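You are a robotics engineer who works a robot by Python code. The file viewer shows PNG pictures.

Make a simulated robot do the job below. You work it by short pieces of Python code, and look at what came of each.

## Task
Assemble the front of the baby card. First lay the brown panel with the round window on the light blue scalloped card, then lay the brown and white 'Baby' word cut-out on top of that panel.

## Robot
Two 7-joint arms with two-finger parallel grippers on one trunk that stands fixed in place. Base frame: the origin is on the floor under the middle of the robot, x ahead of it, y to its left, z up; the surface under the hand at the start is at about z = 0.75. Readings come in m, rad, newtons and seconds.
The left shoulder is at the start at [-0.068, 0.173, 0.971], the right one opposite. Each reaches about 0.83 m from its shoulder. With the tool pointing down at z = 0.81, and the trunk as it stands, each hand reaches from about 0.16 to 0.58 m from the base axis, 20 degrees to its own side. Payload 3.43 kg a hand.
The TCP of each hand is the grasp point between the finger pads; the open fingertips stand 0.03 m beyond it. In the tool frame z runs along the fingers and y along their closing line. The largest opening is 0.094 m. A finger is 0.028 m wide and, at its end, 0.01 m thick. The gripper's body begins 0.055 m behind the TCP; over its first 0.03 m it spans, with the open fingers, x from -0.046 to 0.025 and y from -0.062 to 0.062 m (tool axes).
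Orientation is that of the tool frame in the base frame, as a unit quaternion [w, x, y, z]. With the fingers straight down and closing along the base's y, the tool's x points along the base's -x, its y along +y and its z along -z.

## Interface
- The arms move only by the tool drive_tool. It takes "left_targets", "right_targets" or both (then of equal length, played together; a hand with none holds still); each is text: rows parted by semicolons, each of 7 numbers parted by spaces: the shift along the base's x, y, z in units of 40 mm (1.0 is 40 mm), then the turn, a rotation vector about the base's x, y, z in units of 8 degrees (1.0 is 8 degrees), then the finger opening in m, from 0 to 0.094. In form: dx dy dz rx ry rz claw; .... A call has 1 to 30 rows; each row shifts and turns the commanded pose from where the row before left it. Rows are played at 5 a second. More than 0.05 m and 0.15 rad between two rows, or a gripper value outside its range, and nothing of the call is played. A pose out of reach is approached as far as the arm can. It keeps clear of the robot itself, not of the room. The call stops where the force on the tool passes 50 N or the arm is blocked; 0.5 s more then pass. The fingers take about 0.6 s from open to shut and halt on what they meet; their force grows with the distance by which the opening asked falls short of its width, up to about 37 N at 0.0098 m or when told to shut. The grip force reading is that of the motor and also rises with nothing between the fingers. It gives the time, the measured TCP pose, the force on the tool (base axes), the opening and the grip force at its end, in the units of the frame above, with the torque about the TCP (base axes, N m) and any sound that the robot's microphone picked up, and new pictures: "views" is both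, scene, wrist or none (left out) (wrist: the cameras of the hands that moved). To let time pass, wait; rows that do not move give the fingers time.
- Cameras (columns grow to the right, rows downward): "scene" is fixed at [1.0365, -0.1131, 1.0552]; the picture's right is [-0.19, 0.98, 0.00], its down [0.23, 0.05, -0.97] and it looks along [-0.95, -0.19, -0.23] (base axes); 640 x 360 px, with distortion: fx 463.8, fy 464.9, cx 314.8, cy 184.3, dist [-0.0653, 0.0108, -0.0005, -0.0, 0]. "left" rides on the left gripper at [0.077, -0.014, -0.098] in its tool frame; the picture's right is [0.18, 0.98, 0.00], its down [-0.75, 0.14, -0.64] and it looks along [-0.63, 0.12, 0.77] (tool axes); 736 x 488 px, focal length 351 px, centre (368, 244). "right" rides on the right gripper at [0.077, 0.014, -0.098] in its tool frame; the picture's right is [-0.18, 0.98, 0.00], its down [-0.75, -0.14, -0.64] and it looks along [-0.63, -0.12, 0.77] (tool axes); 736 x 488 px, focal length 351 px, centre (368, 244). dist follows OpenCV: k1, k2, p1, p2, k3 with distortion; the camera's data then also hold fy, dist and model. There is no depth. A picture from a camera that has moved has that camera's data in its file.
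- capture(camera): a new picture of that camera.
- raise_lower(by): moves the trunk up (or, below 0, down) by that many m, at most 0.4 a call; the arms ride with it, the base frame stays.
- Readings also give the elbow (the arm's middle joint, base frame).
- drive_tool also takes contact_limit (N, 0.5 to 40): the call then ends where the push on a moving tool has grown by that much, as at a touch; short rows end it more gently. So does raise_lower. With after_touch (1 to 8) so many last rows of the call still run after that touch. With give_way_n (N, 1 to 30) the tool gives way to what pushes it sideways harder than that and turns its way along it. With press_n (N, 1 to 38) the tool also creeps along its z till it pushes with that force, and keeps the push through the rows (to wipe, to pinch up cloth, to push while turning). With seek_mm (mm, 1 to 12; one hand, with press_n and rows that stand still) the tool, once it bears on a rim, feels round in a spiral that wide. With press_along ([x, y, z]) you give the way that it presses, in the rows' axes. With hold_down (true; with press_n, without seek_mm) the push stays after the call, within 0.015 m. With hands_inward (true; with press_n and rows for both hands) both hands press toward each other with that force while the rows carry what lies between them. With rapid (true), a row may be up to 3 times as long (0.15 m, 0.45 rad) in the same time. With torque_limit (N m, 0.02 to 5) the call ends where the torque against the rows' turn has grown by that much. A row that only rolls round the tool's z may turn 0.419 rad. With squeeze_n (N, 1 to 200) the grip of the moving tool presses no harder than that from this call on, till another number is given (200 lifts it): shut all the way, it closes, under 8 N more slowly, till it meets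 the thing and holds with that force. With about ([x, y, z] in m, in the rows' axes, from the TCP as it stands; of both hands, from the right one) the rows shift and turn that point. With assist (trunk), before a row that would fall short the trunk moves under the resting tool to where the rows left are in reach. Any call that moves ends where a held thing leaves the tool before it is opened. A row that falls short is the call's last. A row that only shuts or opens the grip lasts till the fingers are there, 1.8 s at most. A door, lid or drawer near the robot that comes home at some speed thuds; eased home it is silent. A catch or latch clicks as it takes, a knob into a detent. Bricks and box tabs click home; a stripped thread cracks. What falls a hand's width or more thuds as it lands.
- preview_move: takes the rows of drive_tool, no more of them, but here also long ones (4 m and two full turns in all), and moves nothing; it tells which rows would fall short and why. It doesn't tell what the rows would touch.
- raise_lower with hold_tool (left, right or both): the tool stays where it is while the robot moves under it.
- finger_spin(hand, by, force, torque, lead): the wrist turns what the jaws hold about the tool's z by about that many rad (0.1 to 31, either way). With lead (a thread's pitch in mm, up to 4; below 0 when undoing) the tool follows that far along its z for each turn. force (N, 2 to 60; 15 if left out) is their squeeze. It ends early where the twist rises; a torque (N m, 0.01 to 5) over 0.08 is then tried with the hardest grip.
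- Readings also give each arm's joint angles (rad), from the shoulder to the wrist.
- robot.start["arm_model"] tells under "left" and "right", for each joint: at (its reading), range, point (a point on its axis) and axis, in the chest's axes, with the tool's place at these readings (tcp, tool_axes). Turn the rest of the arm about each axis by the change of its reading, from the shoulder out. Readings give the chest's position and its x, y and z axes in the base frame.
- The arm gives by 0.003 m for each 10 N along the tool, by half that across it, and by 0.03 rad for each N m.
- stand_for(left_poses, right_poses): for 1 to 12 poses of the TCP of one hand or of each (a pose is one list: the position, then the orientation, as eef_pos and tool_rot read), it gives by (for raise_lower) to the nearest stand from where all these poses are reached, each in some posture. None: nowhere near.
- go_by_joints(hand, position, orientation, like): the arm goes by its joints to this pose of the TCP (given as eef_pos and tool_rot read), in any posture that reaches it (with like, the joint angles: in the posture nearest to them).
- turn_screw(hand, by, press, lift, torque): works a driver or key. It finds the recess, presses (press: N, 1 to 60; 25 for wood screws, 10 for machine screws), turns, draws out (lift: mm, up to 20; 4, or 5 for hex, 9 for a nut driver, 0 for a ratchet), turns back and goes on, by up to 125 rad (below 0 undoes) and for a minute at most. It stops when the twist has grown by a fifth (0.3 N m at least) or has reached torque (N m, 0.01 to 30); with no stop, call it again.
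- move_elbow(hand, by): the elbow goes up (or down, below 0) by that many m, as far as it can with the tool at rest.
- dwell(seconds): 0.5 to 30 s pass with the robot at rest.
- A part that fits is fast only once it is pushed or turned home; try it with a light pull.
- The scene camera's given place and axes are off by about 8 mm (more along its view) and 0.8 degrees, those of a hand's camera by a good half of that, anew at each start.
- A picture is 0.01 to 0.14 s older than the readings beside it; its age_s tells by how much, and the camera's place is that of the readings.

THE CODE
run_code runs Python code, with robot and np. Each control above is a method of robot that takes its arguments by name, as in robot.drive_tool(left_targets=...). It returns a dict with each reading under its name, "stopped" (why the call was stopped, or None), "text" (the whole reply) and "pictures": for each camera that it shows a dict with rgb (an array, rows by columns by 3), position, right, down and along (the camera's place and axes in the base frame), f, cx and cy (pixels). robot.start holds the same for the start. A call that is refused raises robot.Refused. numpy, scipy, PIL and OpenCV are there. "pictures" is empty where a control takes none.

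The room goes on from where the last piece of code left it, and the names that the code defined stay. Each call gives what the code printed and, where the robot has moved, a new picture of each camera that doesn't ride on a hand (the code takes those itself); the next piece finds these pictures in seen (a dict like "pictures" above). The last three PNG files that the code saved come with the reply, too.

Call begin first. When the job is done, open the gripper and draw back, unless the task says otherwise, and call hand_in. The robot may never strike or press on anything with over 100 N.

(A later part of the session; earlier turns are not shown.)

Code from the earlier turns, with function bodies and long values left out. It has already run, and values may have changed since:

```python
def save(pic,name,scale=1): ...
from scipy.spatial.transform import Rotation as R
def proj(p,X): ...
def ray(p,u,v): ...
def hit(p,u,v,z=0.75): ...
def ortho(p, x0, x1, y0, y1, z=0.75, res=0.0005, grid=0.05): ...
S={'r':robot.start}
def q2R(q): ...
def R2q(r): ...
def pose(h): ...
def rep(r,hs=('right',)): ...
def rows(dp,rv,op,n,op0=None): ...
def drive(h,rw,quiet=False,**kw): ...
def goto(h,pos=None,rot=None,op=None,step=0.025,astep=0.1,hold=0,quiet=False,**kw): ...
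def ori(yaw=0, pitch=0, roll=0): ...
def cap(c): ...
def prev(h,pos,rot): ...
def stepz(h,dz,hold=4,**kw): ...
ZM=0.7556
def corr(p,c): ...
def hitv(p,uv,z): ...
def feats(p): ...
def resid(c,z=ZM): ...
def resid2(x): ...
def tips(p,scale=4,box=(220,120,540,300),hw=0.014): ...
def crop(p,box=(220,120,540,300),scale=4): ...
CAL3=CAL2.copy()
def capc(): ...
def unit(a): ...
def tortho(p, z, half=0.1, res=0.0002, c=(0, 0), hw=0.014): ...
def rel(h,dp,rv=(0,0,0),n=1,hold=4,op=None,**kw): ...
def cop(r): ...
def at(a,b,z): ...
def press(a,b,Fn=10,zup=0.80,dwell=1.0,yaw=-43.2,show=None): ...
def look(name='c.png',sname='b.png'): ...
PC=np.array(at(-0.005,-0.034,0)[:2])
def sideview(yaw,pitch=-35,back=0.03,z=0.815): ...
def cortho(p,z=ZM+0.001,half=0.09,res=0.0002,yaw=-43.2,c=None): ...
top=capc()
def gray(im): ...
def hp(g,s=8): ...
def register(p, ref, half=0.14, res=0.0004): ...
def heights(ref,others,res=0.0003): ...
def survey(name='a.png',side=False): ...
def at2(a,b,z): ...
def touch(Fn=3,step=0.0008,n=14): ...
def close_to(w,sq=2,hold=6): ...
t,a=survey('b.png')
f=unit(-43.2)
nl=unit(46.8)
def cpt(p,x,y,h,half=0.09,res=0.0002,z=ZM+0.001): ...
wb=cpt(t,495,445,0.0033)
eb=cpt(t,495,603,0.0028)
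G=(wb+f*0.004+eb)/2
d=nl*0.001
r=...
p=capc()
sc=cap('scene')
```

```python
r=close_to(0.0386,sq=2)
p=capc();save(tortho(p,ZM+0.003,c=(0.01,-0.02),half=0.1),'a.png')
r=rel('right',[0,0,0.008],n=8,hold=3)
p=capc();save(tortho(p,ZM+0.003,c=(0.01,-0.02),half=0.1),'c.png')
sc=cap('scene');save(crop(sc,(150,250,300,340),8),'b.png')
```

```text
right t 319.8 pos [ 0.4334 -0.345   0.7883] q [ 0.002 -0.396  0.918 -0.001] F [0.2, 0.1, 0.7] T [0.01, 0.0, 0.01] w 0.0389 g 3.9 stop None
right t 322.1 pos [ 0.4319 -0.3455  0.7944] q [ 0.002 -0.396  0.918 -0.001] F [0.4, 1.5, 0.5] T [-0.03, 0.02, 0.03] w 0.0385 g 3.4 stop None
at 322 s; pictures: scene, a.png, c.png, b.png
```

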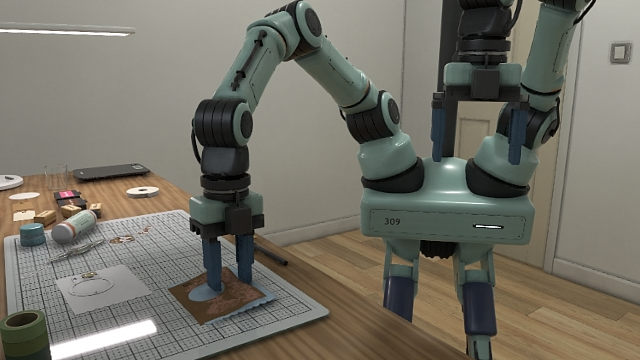

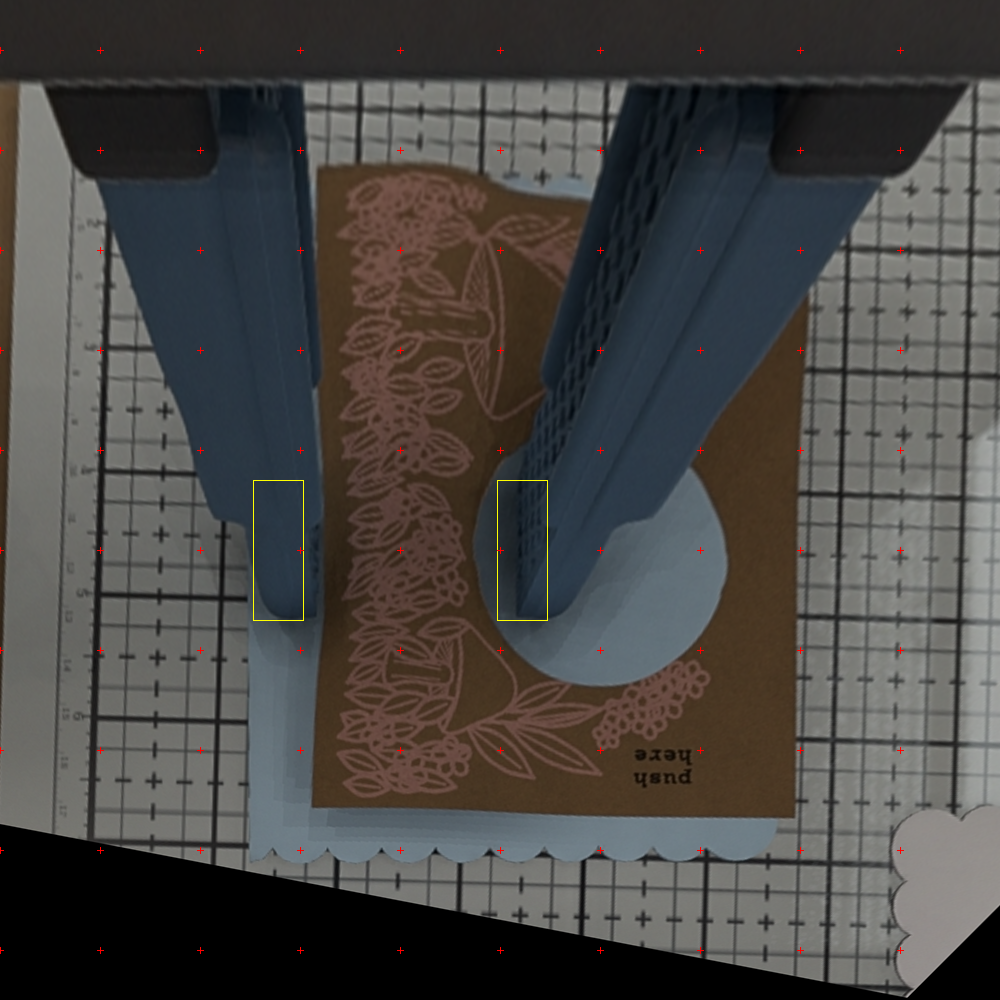

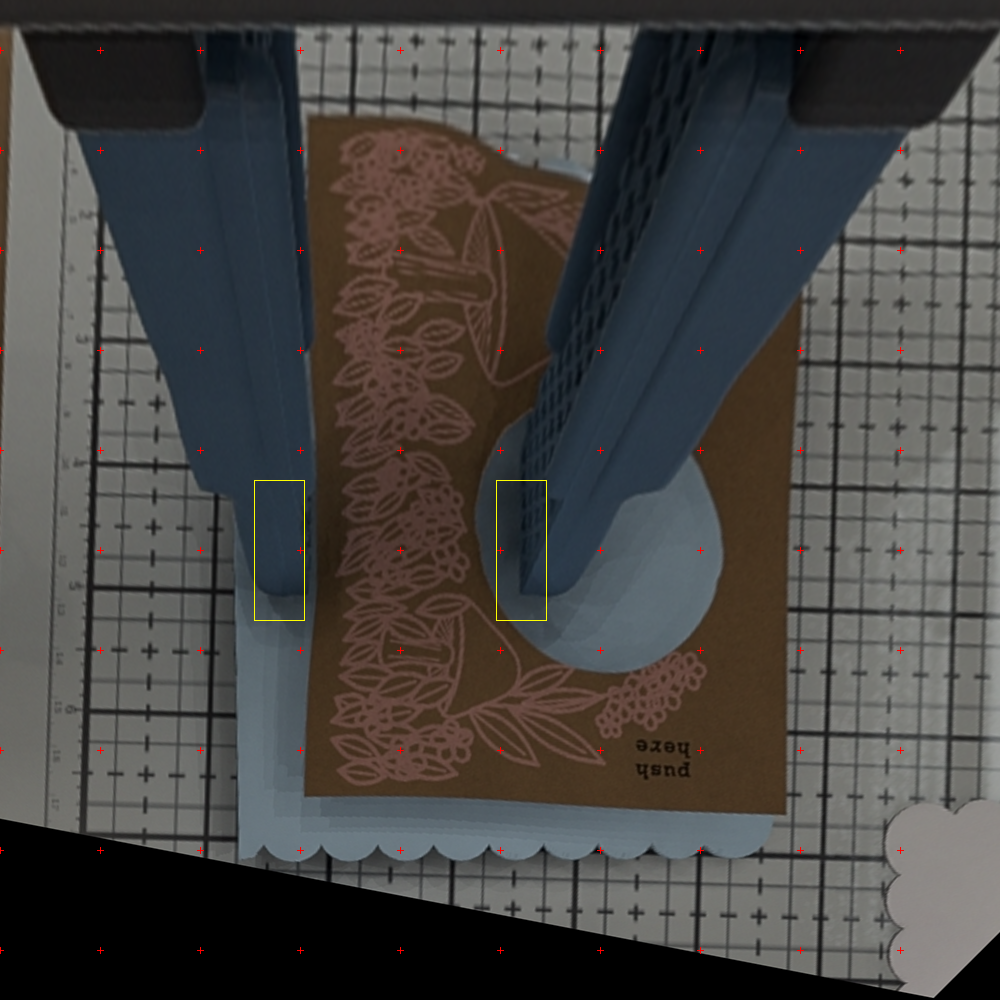

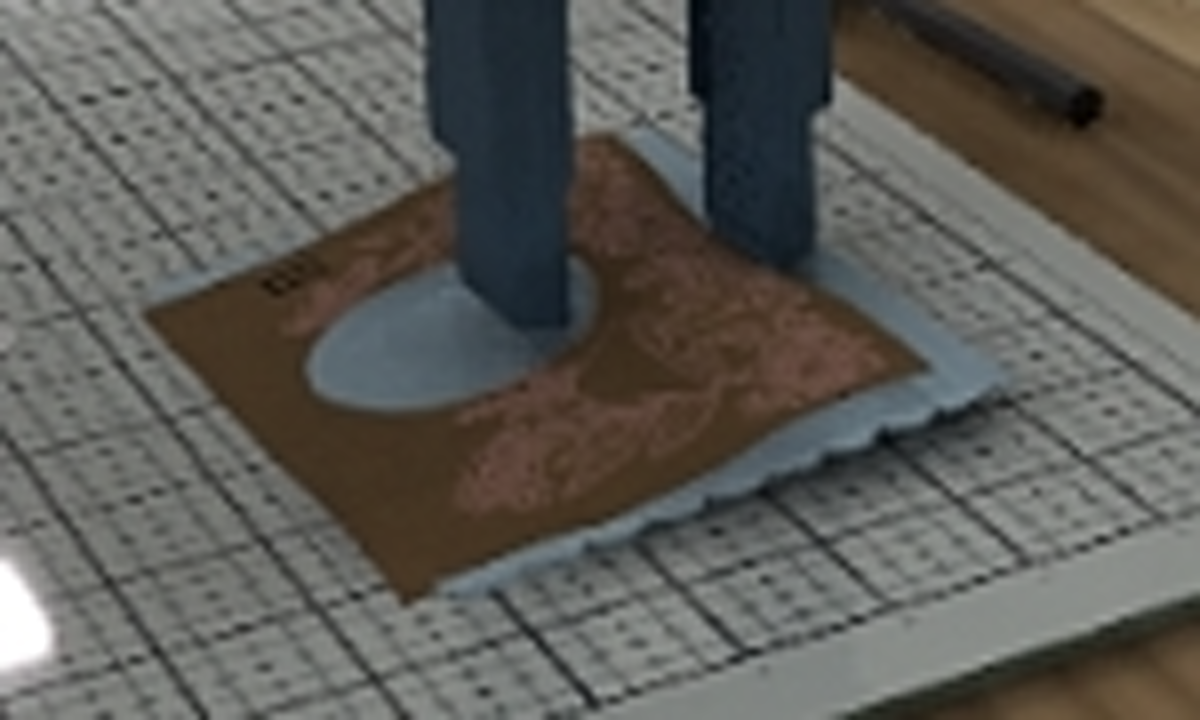

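```python
r=close_to(0.0417,sq=2)
p=capc();save(tortho(p,ZM+0.003,c=(0.01,-0.02),half=0.1),'c.png')
sc=cap('scene');save(crop(sc,(150,250,300,340),8),'b.png')
```

```text
right t 323.5 pos [ 0.4319 -0.3455  0.7944] q [ 0.002 -0.396  0.918 -0.001] F [-0.3, -0.1, -0.9] T [-0.02, -0.01, 0.0] w 0.0419 g 0.0 stop None
at 324 s; pictures: scene, c.png, b.png
```

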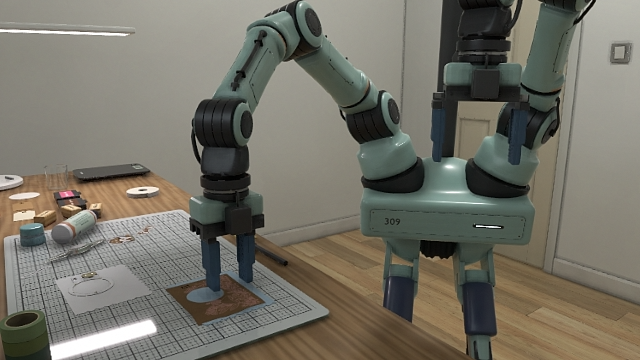

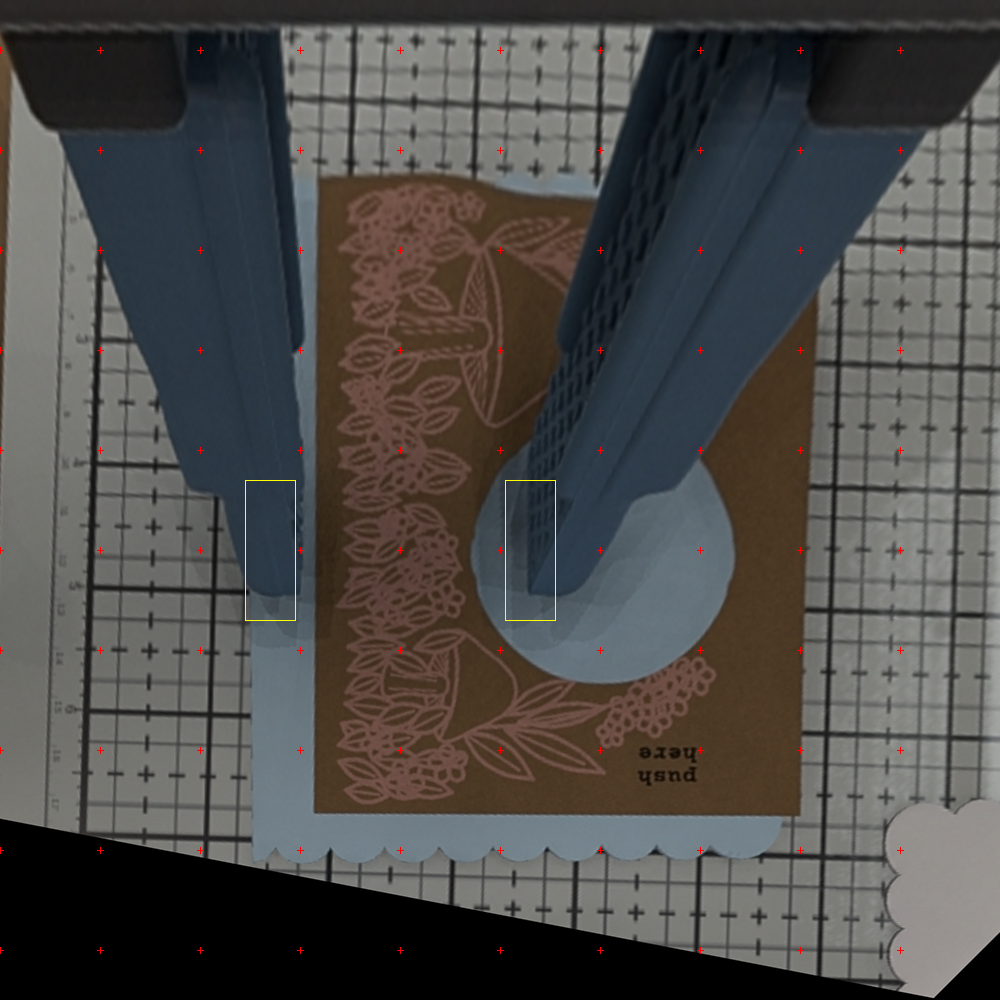

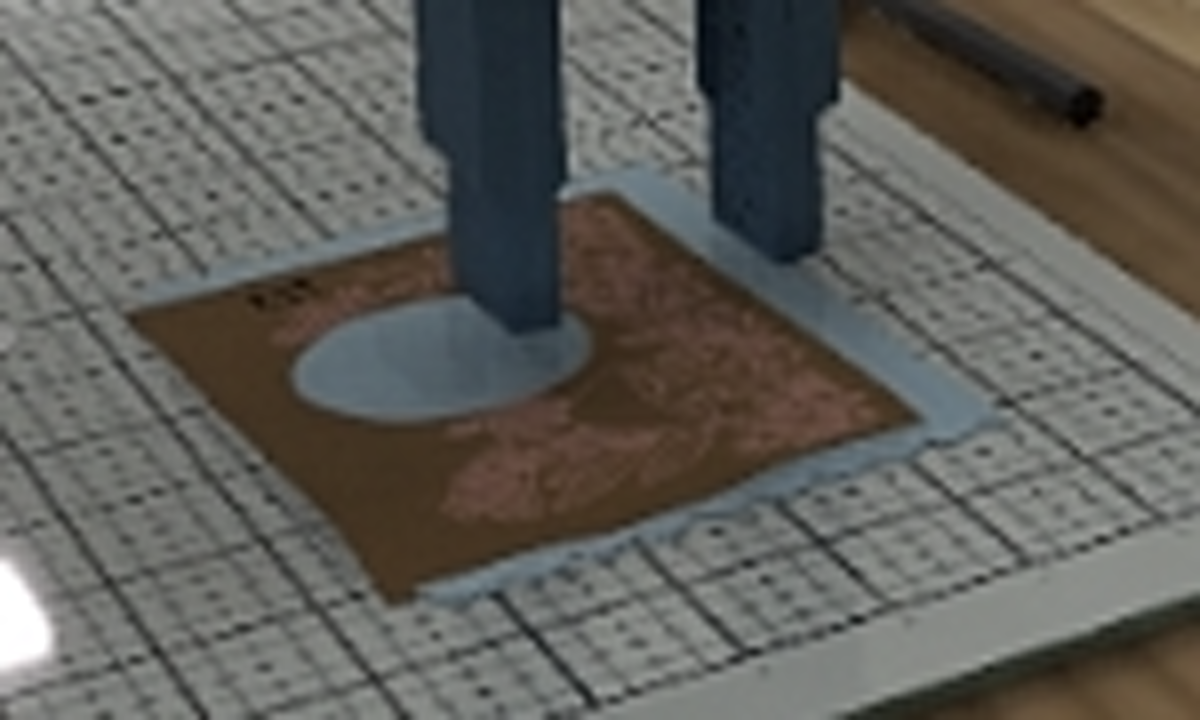

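```python
r=close_to(0.05,sq=8,hold=3)
r=rel('right',[0,0,0.04],n=8,hold=0)
goto('right',at(-0.02,-0.034,0.84),ori(-43.2),quiet=True)
t,a=survey('b.png')
```

```text
right t 324.5 pos [ 0.4319 -0.3455  0.7944] q [ 0.002 -0.396  0.918 -0.001] F [-0.1, 0.5, 0.4] T [0.01, 0.01, 0.01] w 0.0499 g 0.0 stop None
right t 326.6 pos [ 0.432  -0.3437  0.8364] q [ 0.002 -0.396  0.918 -0.001] F [0.3, -0.5, 0.8] T [0.03, 0.03, 0.0] w 0.0499 g 0.0 stop None
reg n 317 med 0.02 [-0.1 -0.9 -0.6 -0.6 -0.2  2.2]
reg n 296 med 0.05 [-0.4 -0.3  0.1 -2.2 -0.5 -0. ]
at 336 s; pictures: scene, b.png, c.png
```

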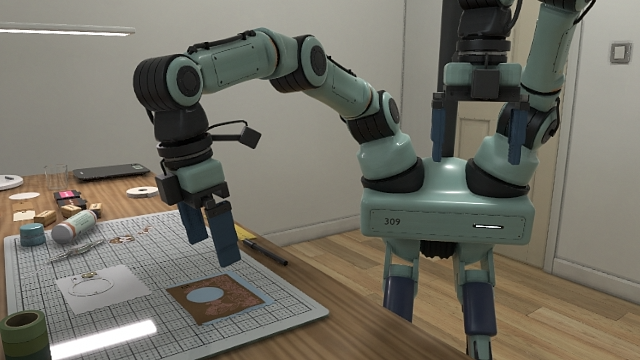

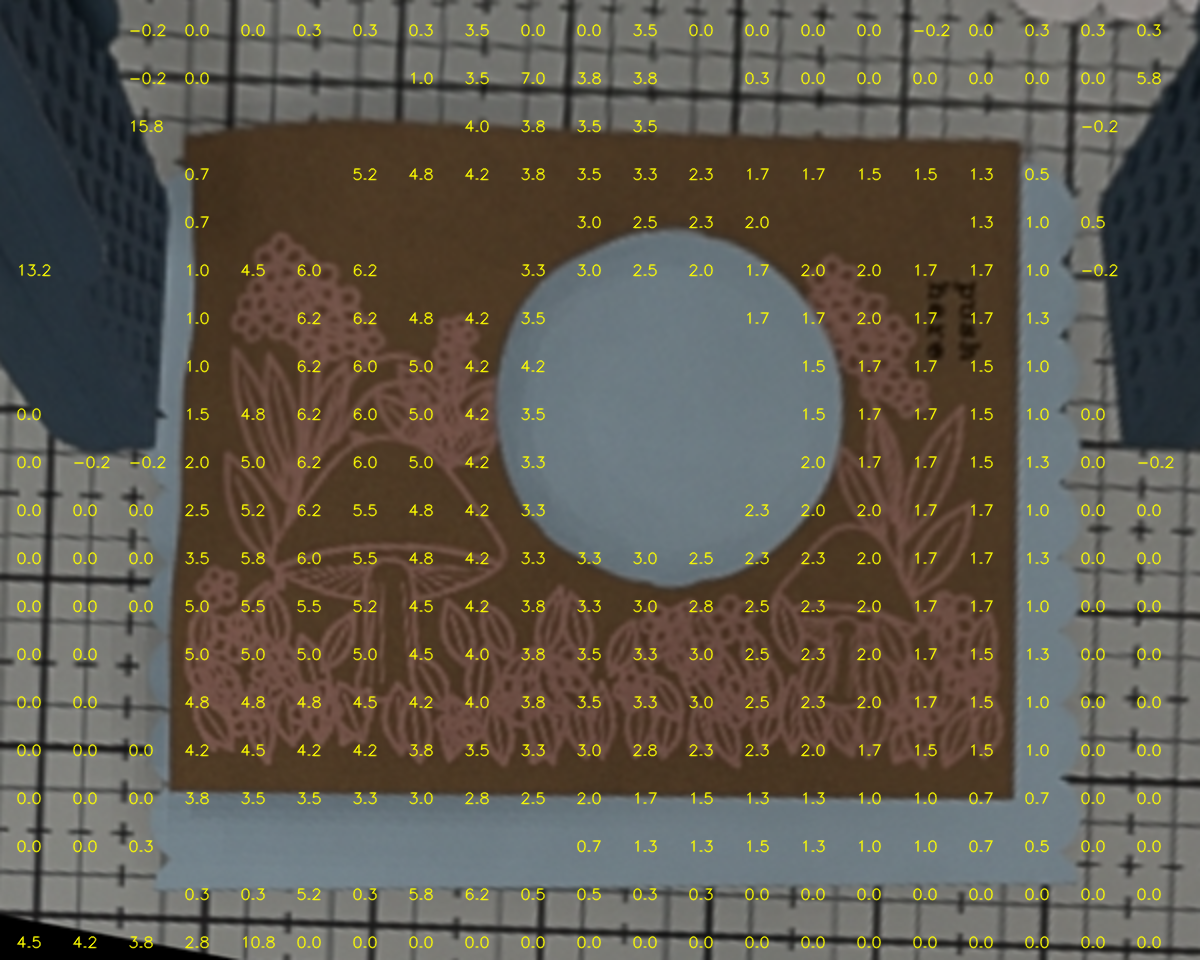

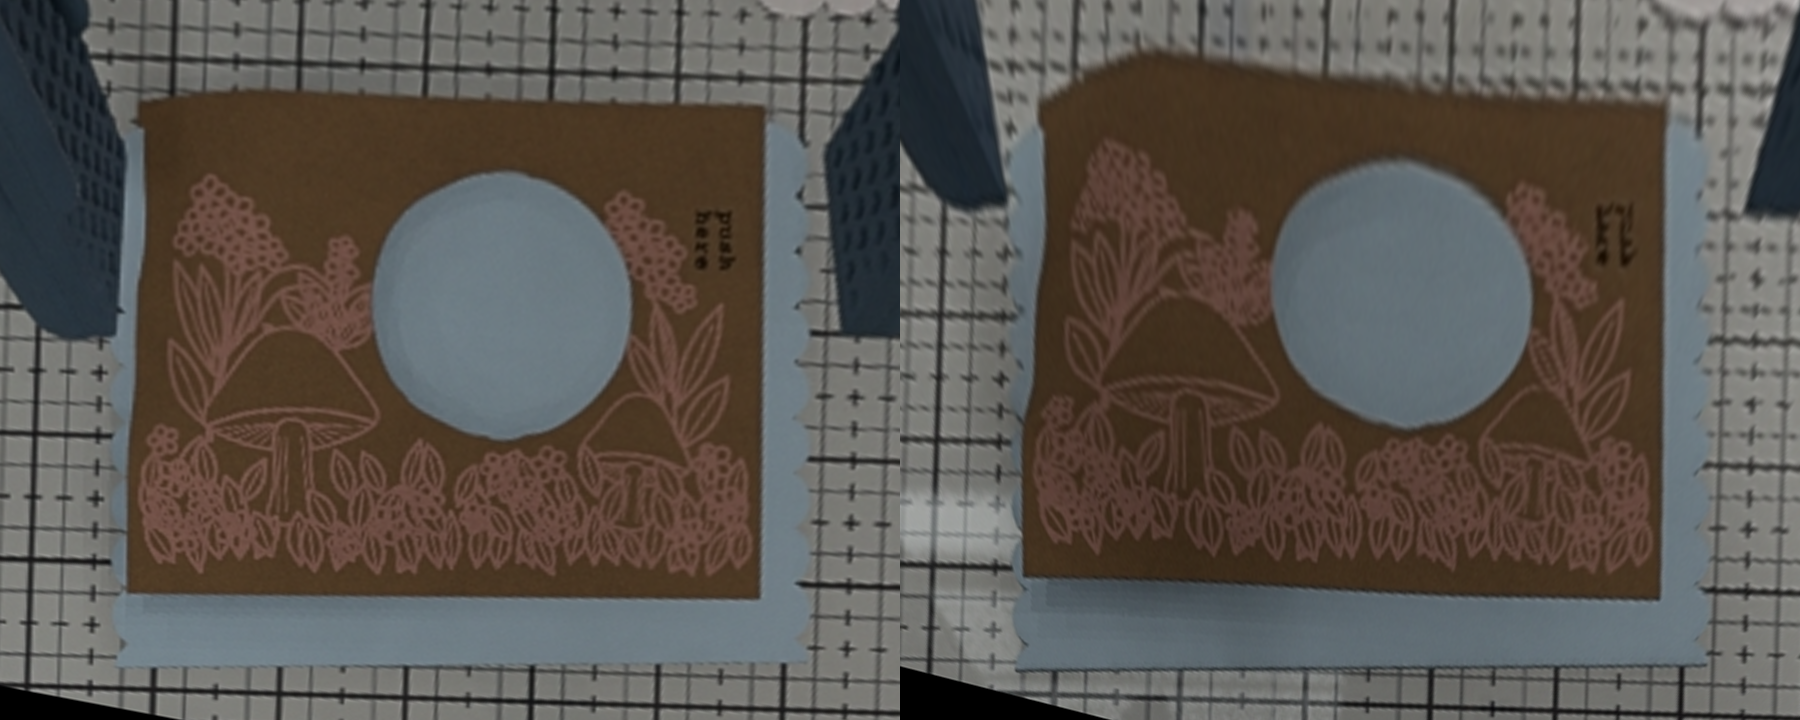

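```python
# tool pose taken from the camera's own pose, so overlays agree with the picture
Mn=np.array([[-0.184,0.983,0],[-0.754,-0.141,-0.6416],[-0.6307,-0.118,0.767]]).T
u_,_,vt_=np.linalg.svd(Mn);Mn=u_@vt_
def capc():
    p=cap('right');q=corr(p,CAL3)
    M=np.stack([p['right'],p['down'],p['along']],1);Rt=R.from_matrix(M@Mn.T)
    q['pose']=(p['position']-Rt.apply([0.0771,0.0143,-0.098]),Rt);q['w']=S['r']['right_gripper_width'];return q
wl=cpt(t,373,305,0.004);el=cpt(t,137,305,0.003)
G=(wl-nl*0.004+el)/2-f*0.004;print(G,np.linalg.norm(wl-el))
goto('right',[G[0],G[1],0.81],ori(-43.5),op=0.066,hold=3,quiet=True)
r=goto('right',[G[0],G[1],0.795],ori(-43.5),step=0.005,hold=4)
p=capc();print(p['pose'][0],R2q(p['pose'][1]));save(tortho(p,ZM+0.004,c=(0,-0.02),half=0.11),'c.png')
```

```text
[ 0.48884567 -0.33674625] 0.046769737357398346
right t 339.2 pos [ 0.4886 -0.3365  0.7953] q [ 0.002  0.371  0.928 -0.002] F [-0.9, 0.4, -0.1] T [-0.02, 0.04, -0.03] w 0.0665 g 0.0 stop None
[ 0.49003453 -0.33591371  0.79529492] [np.float64(0.0015301195324876444), np.float64(0.37100382079046923), np.float64(0.9286272920571252), np.float64(-0.002275113126869173)]
at 339 s; pictures: scene, c.png
```

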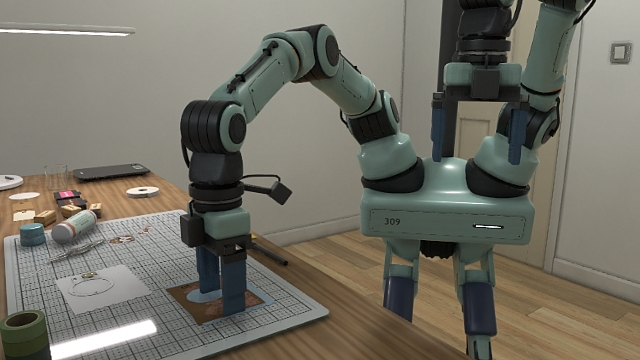

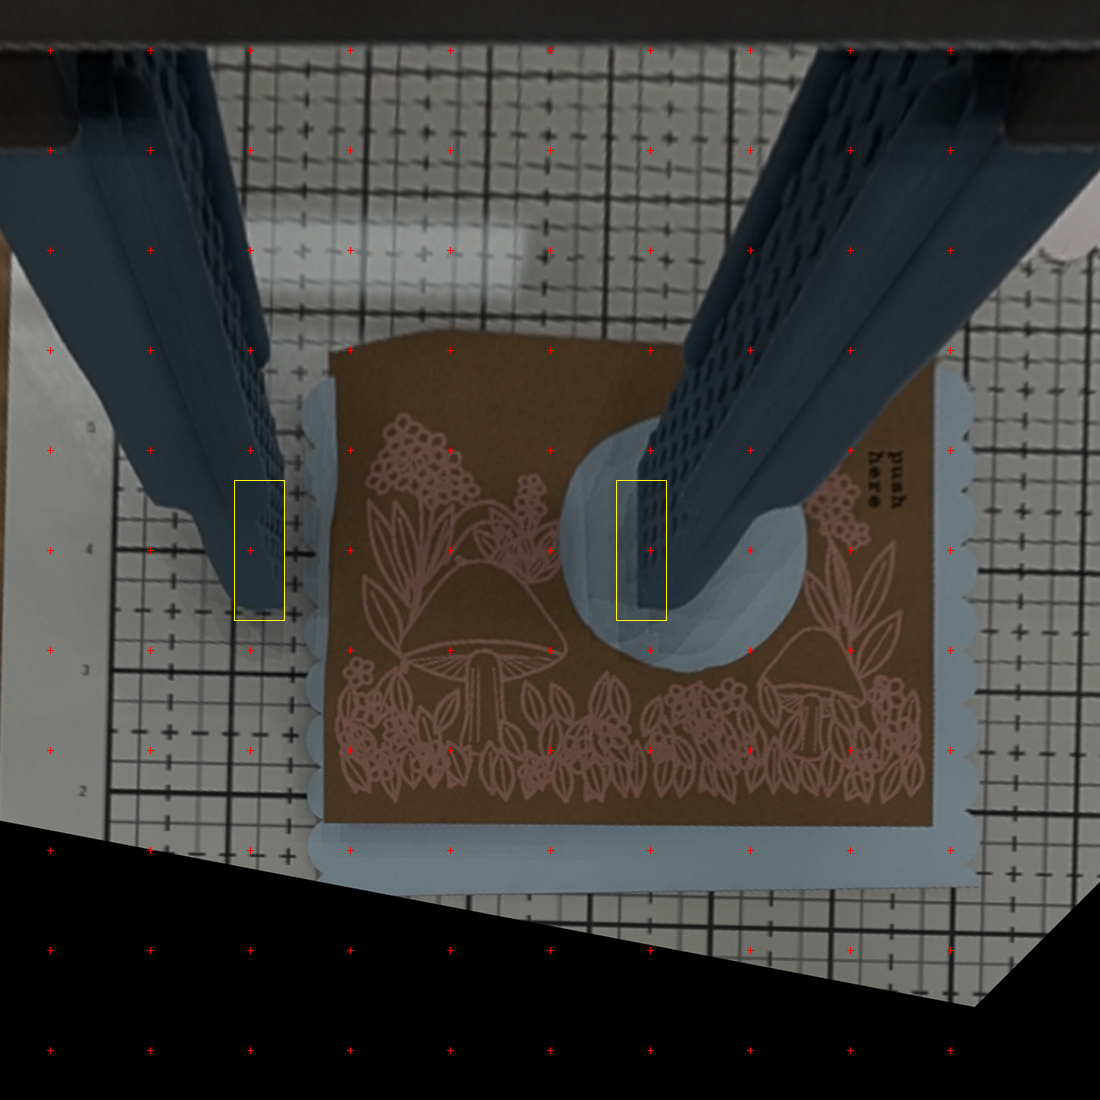

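```python
d=-nl*0.001-f*0.003
r=rel('right',[d[0],d[1],-0.007],n=4,hold=4)
for i in range(8):
    r=stepz('right',-0.0006,hold=6,quiet=True)
    if r['right_contact_force'][2]>1.2: break
rep(r)
r=stepz('right',0.0036,hold=4)
for w in (0.060,0.0568,0.0536):
    r=close_to(w,sq=2)
    if r['right_grasp_force']>1.0: break
p=capc();save(tortho(p,ZM+0.004,c=(0,-0.02),half=0.11),'c.png')
sc=cap('scene');save(crop(sc,(150,250,300,340),8),'b.png')
```

```text
right t 340.9 pos [ 0.4849 -0.3353  0.7887] q [ 0.002  0.371  0.928 -0.002] F [-0.3, 0.1, -0.5] T [-0.03, -0.01, -0.01] w 0.0665 g 0.0 stop None
right t 343.9 pos [ 0.4859 -0.3352  0.7877] q [ 0.001  0.371  0.928 -0.003] F [-0.1, 0.3, 1.7] T [-0.01, 0.02, 0.02] w 0.0665 g 0.0 stop None
right t 345.0 pos [ 0.4864 -0.3352  0.7913] q [ 0.002  0.371  0.928 -0.002] F [-1.1, 0.1, 1.6] T [0.0, -0.01, 0.0] w 0.0665 g 0.1 stop None
right t 346.6 pos [ 0.4857 -0.334   0.7925] q [0.    0.372 0.928 0.001] F [0.7, 0.3, -0.1] T [-0.02, 0.01, -0.02] w 0.0596 g 0.0 stop None
right t 348.3 pos [ 0.4855 -0.334   0.7924] q [0.    0.372 0.928 0.001] F [-0.5, 0.2, 0.0] T [-0.01, -0.01, -0.02] w 0.0572 g 0.0 stop None
right t 349.7 pos [ 0.4855 -0.334   0.7924] q [0.    0.372 0.928 0.001] F [0.8, -0.4, -0.7] T [-0.02, 0.03, -0.01] w 0.0542 g 0.0 stop None
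at 350 s; pictures: scene, c.png, b.png
```

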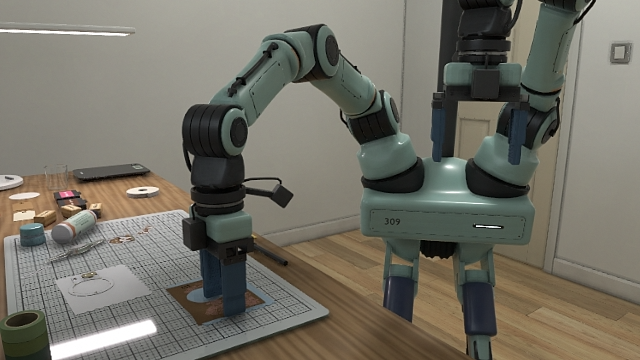

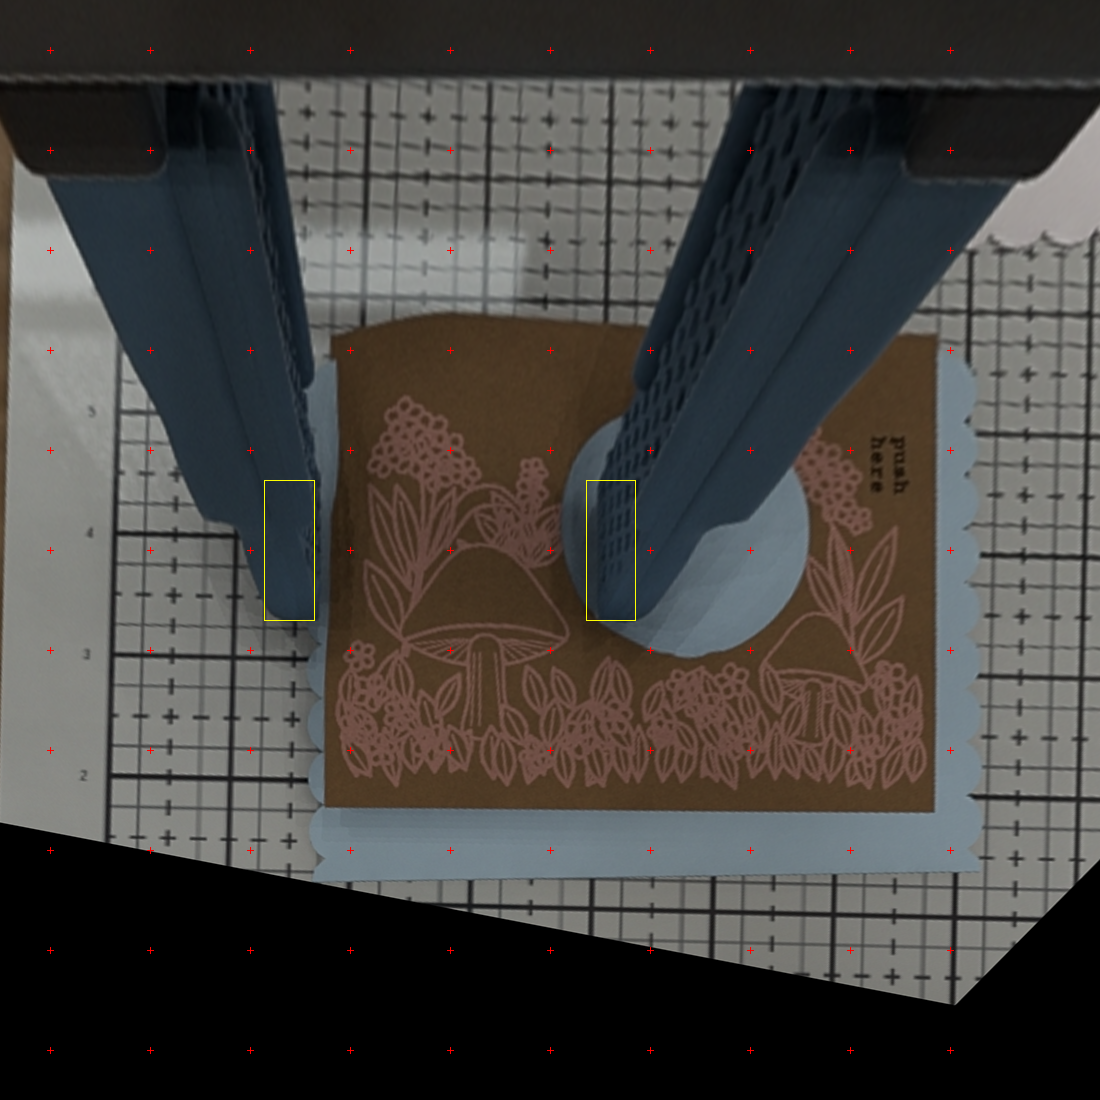

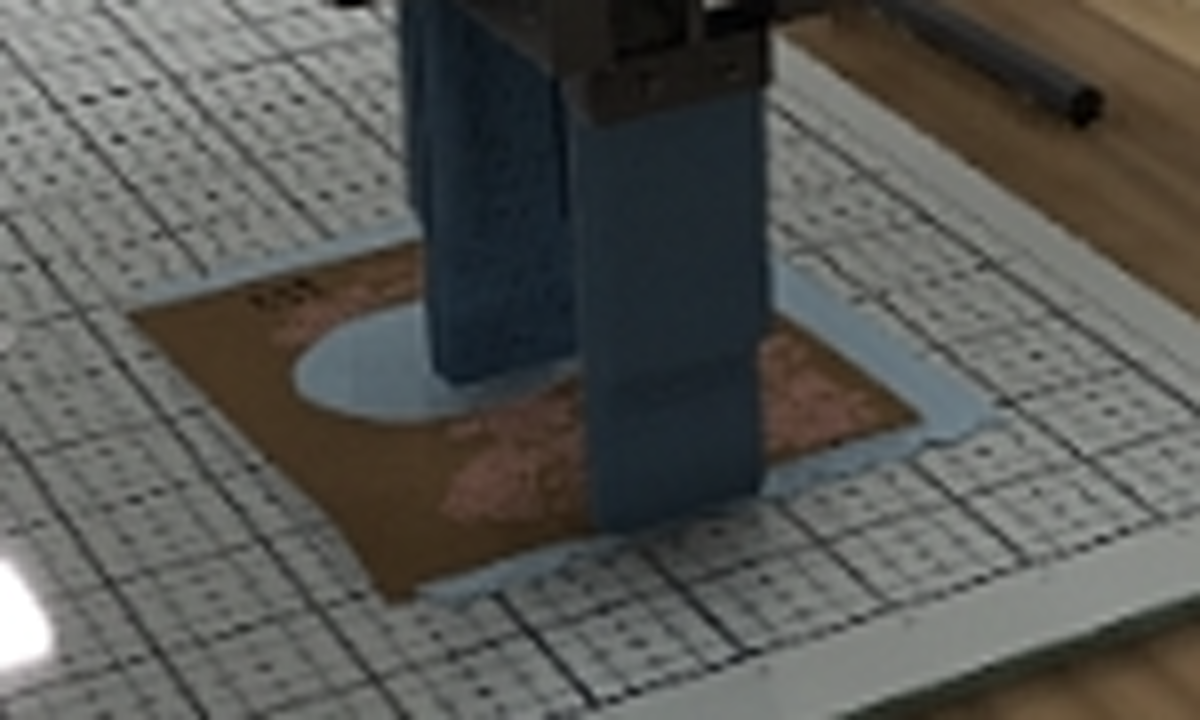

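```python
def gauge():
    p=capc();q=register(p,top)
    # tool pose implied by the registered camera
    M=np.stack([q['right'],q['down'],q['along']],1)@R.from_rotvec(CAL3[3:6]).as_matrix().T
    Rt=R.from_matrix(M@Mn.T);pos=q['position']-M@CAL3[:3]-Rt.apply([0.0771,0.0143,-0.098])
    q['pose']=(pos,Rt);q['w']=p['w']
    tip=pos+Rt.apply([0,0,0.03]);print('  gauge tip',np.round(tip,4),'h mm %.2f'%((tip[2]-ZM)*1000),'tilt',np.round(Rt.apply([0,0,1])[:2],4))
    return q
g=gauge()
r=close_to(0.066,sq=8,hold=4)
for i in range(12):
    r=stepz('right',-0.0008,hold=5,quiet=True);print(r['right_eef_pos'][2],r['right_contact_force'][2],end='; ')
    if i>2: g=gauge()
    if r['right_contact_force'][2]>2.8: break
save(tortho(g,ZM+0.004,c=(0,-0.02),half=0.11),'c.png')
```

```text
reg n 163 med 0.03 [ 1.2  0.2 -1.9 -1.2  0.8 -0.7]
  gauge tip [ 0.4883 -0.334   0.7625] h mm 6.92 tilt [0.0015 0.0005]
right t 350.9 pos [ 0.4855 -0.334   0.7924] q [0.    0.372 0.928 0.001] F [0.3, -0.2, 0.6] T [0.02, 0.01, 0.0] w 0.0662 g 0.1 stop None
0.7924 -0.3; 0.7894 -0.9; 0.7894 0.0; 0.7882 -0.9; reg n 160 med 0.03 [-0.8 -0.3 -1.8 -0.8 -1.2 -0.8]
  gauge tip [ 0.4874 -0.3351  0.7596] h mm 4.04 tilt [0.0013 0.0005]
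0.7883 0.6; reg n 160 med 0.03 [-0.7 -0.3 -1.8 -0.8 -1.2 -0.8]
  gauge tip [ 0.4874 -0.3351  0.7597] h mm 4.13 tilt [0.0015 0.0005]
0.7875 -0.5; reg n 157 med 0.04 [-0.2  0.6 -0.4 -0.5  0.   0.6]
  gauge tip [ 0.4883 -0.3349  0.7588] h mm 3.21 tilt [0.0011 0.0002]
0.7872 1.4; reg n 151 med 0.03 [-0.2  0.6 -0.5 -0.3 -0.1  0.5]
  gauge tip [ 0.4881 -0.3349  0.7585] h mm 2.87 tilt [-0.0004 -0.0007]
0.7871 3.5; reg n 150 med 0.03 [-0.3 -0.3 -1.6 -0.1 -0.4  0.4]
  gauge tip [ 0.488  -0.3348  0.7582] h mm 2.64 tilt [-0.0012 -0.0018]
at 361 s; pictures: scene, c.png
```

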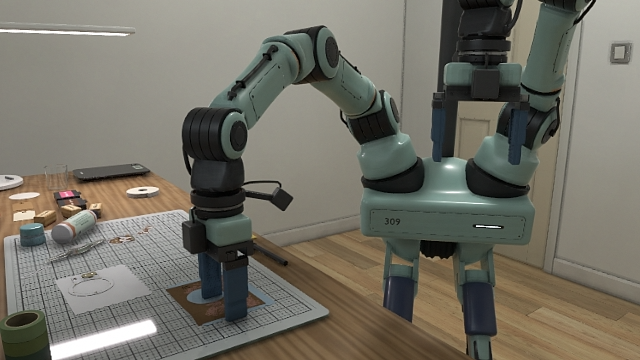

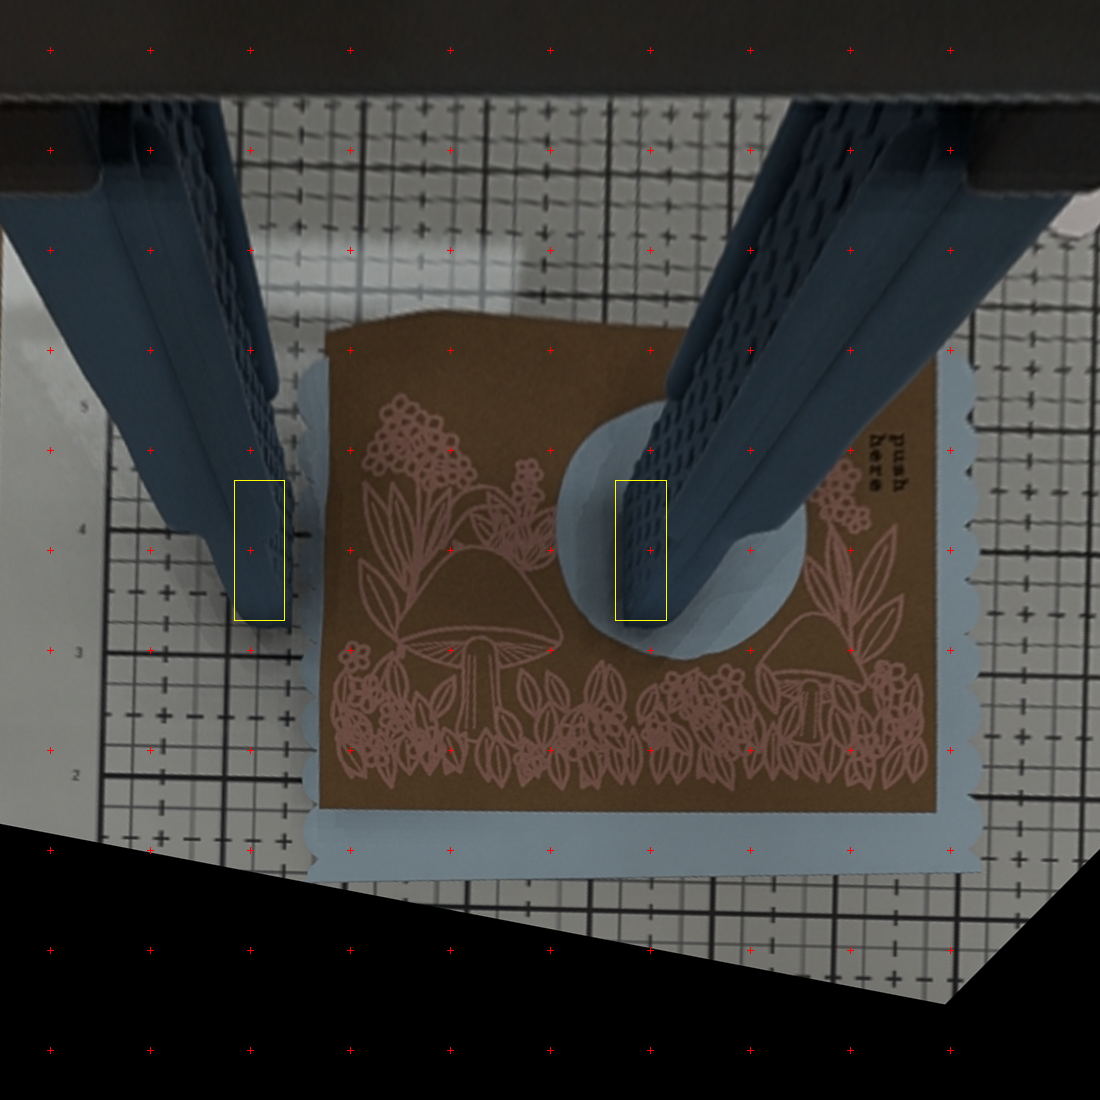

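```python
r=stepz('right',0.002,hold=2,quiet=True)
d=f*0.0025
r=rel('right',[d[0],d[1],0.001],n=1,hold=5,quiet=True)
g=gauge()
def hgauge(g): return (g['pose'][0]+g['pose'][1].apply([0,0,0.03]))[2]-ZM
e=0.0049-hgauge(g)
if abs(e)>0.0004: stepz('right',e,hold=5,quiet=True);g=gauge()
for w in (0.060,0.0568,0.0536):
    r=close_to(w,sq=2)
    if r['right_grasp_force']>1.0: break
g=gauge();save(tortho(g,ZM+0.004,c=(0,-0.02),half=0.11),'c.png')
sc=cap('scene');save(crop(sc,(150,250,300,340),8),'b.png')
```

```text
reg n 151 med 0.03 [ 0.7  0.8 -0.9 -1.3 -1.9 -0.7]
  gauge tip [ 0.4901 -0.3367  0.7589] h mm 3.29 tilt [0.001  0.0008]
reg n 157 med 0.04 [-0.   0.3 -0.7 -0.3 -0.8 -0.7]
  gauge tip [ 0.4901 -0.3367  0.761 ] h mm 5.36 tilt [0.0017 0.0004]
right t 366.4 pos [ 0.4878 -0.3382  0.7892] q [0.001 0.371 0.929 0.001] F [-0.3, 0.1, -0.1] T [0.02, 0.02, 0.03] w 0.0601 g 0.1 stop None
right t 367.8 pos [ 0.4878 -0.3382  0.7892] q [0.001 0.371 0.929 0.001] F [-0.2, 0.5, -0.8] T [0.0, 0.0, 0.0] w 0.056 g 0.1 stop None
right t 369.2 pos [ 0.4878 -0.3382  0.7892] q [0.001 0.371 0.929 0.001] F [-0.1, 0.5, 0.6] T [0.01, 0.0, -0.04] w 0.0531 g 0.1 stop None
reg n 151 med 0.04 [ 0.   0.2 -0.8 -0.4 -0.9 -0.7]
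  gauge tip [ 0.4901 -0.3368  0.761 ] h mm 5.36 tilt [0.0016 0.0003]
at 369 s; pictures: scene, c.png, b.png
```

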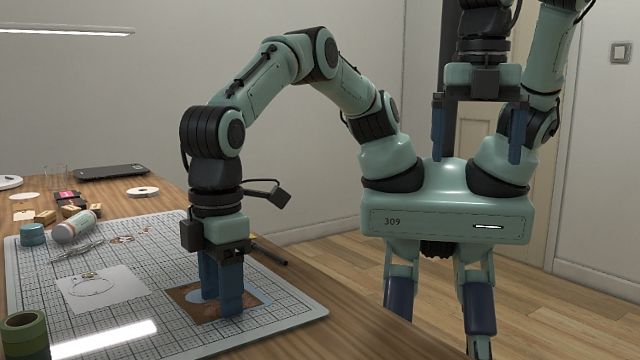

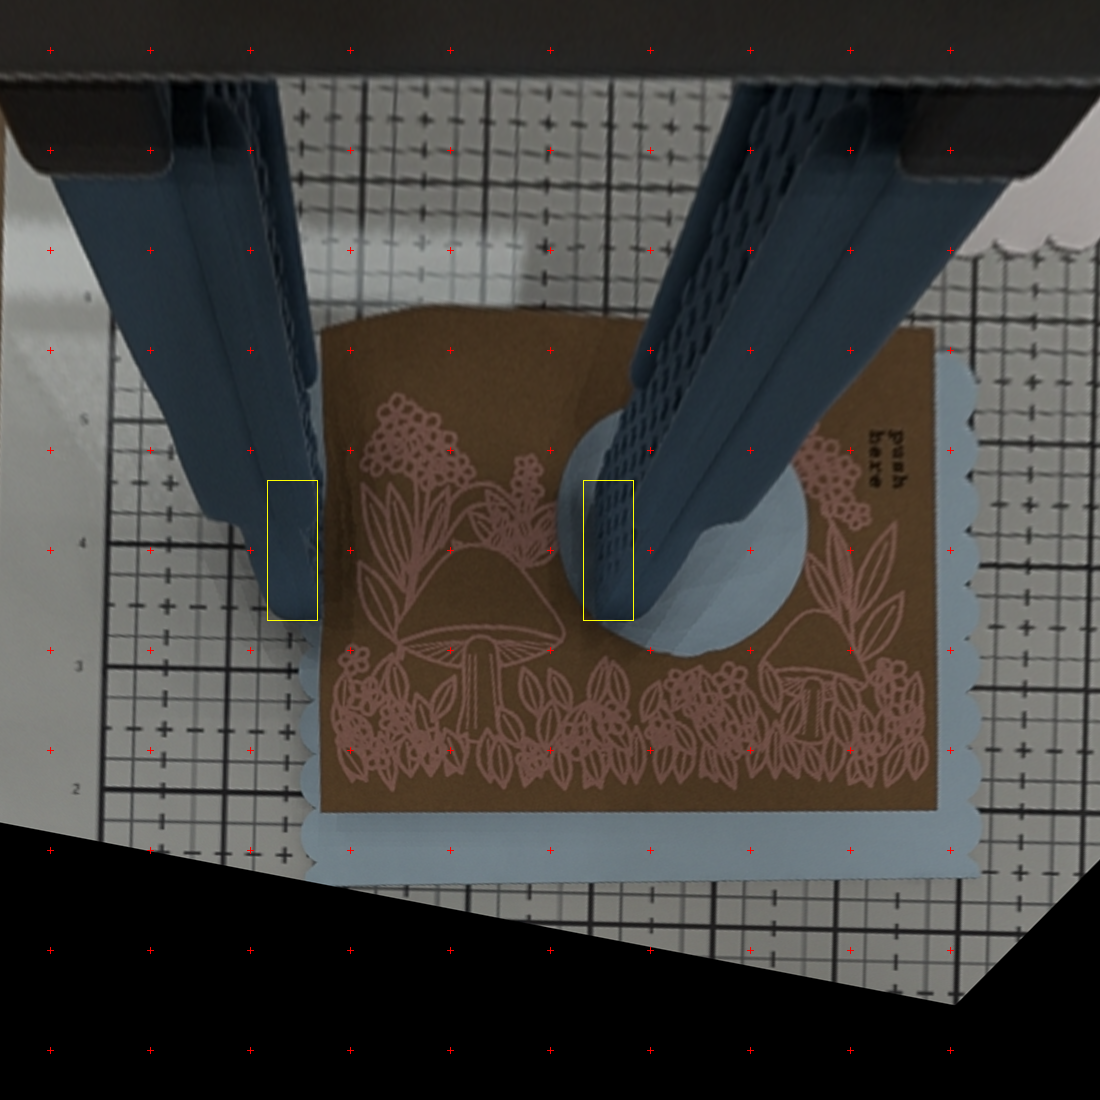

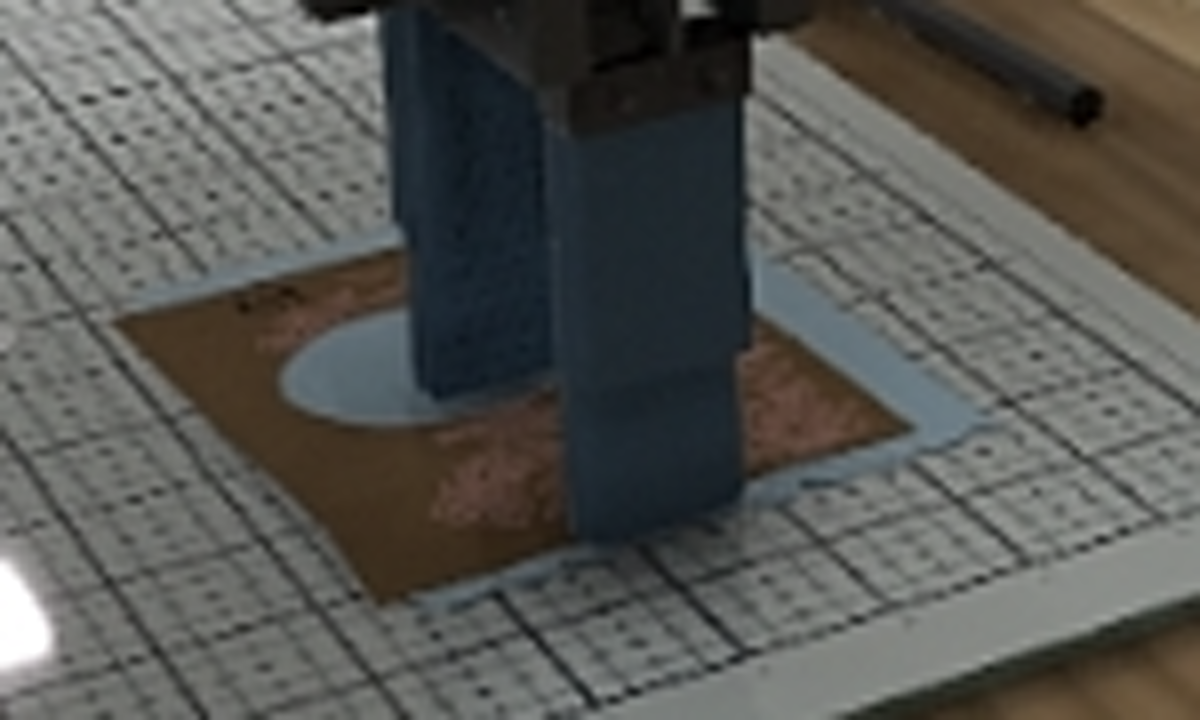

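```python
for w in (0.0504,0.0472):
    r=close_to(w,sq=2)
    if r['right_grasp_force']>0.7: break
g=gauge();save(tortho(g,ZM+0.004,c=(0,-0.02),half=0.11),'c.png')
sc=cap('scene');save(crop(sc,(150,250,300,340),8),'b.png')
```

```text
right t 370.6 pos [ 0.4878 -0.3382  0.7892] q [0.001 0.371 0.929 0.001] F [0.3, 0.3, -0.7] T [0.01, 0.01, -0.01] w 0.0495 g 0.1 stop None
right t 372.0 pos [ 0.4878 -0.3382  0.7892] q [0.001 0.371 0.929 0.001] F [0.3, 0.6, -0.1] T [0.0, 0.01, -0.03] w 0.0465 g 0.1 stop None
reg n 145 med 0.04 [-0.   0.2 -0.8 -0.4 -0.9 -0.7]
  gauge tip [ 0.4901 -0.3368  0.761 ] h mm 5.37 tilt [0.0016 0.0003]
at 372 s; pictures: scene, c.png, b.png
```

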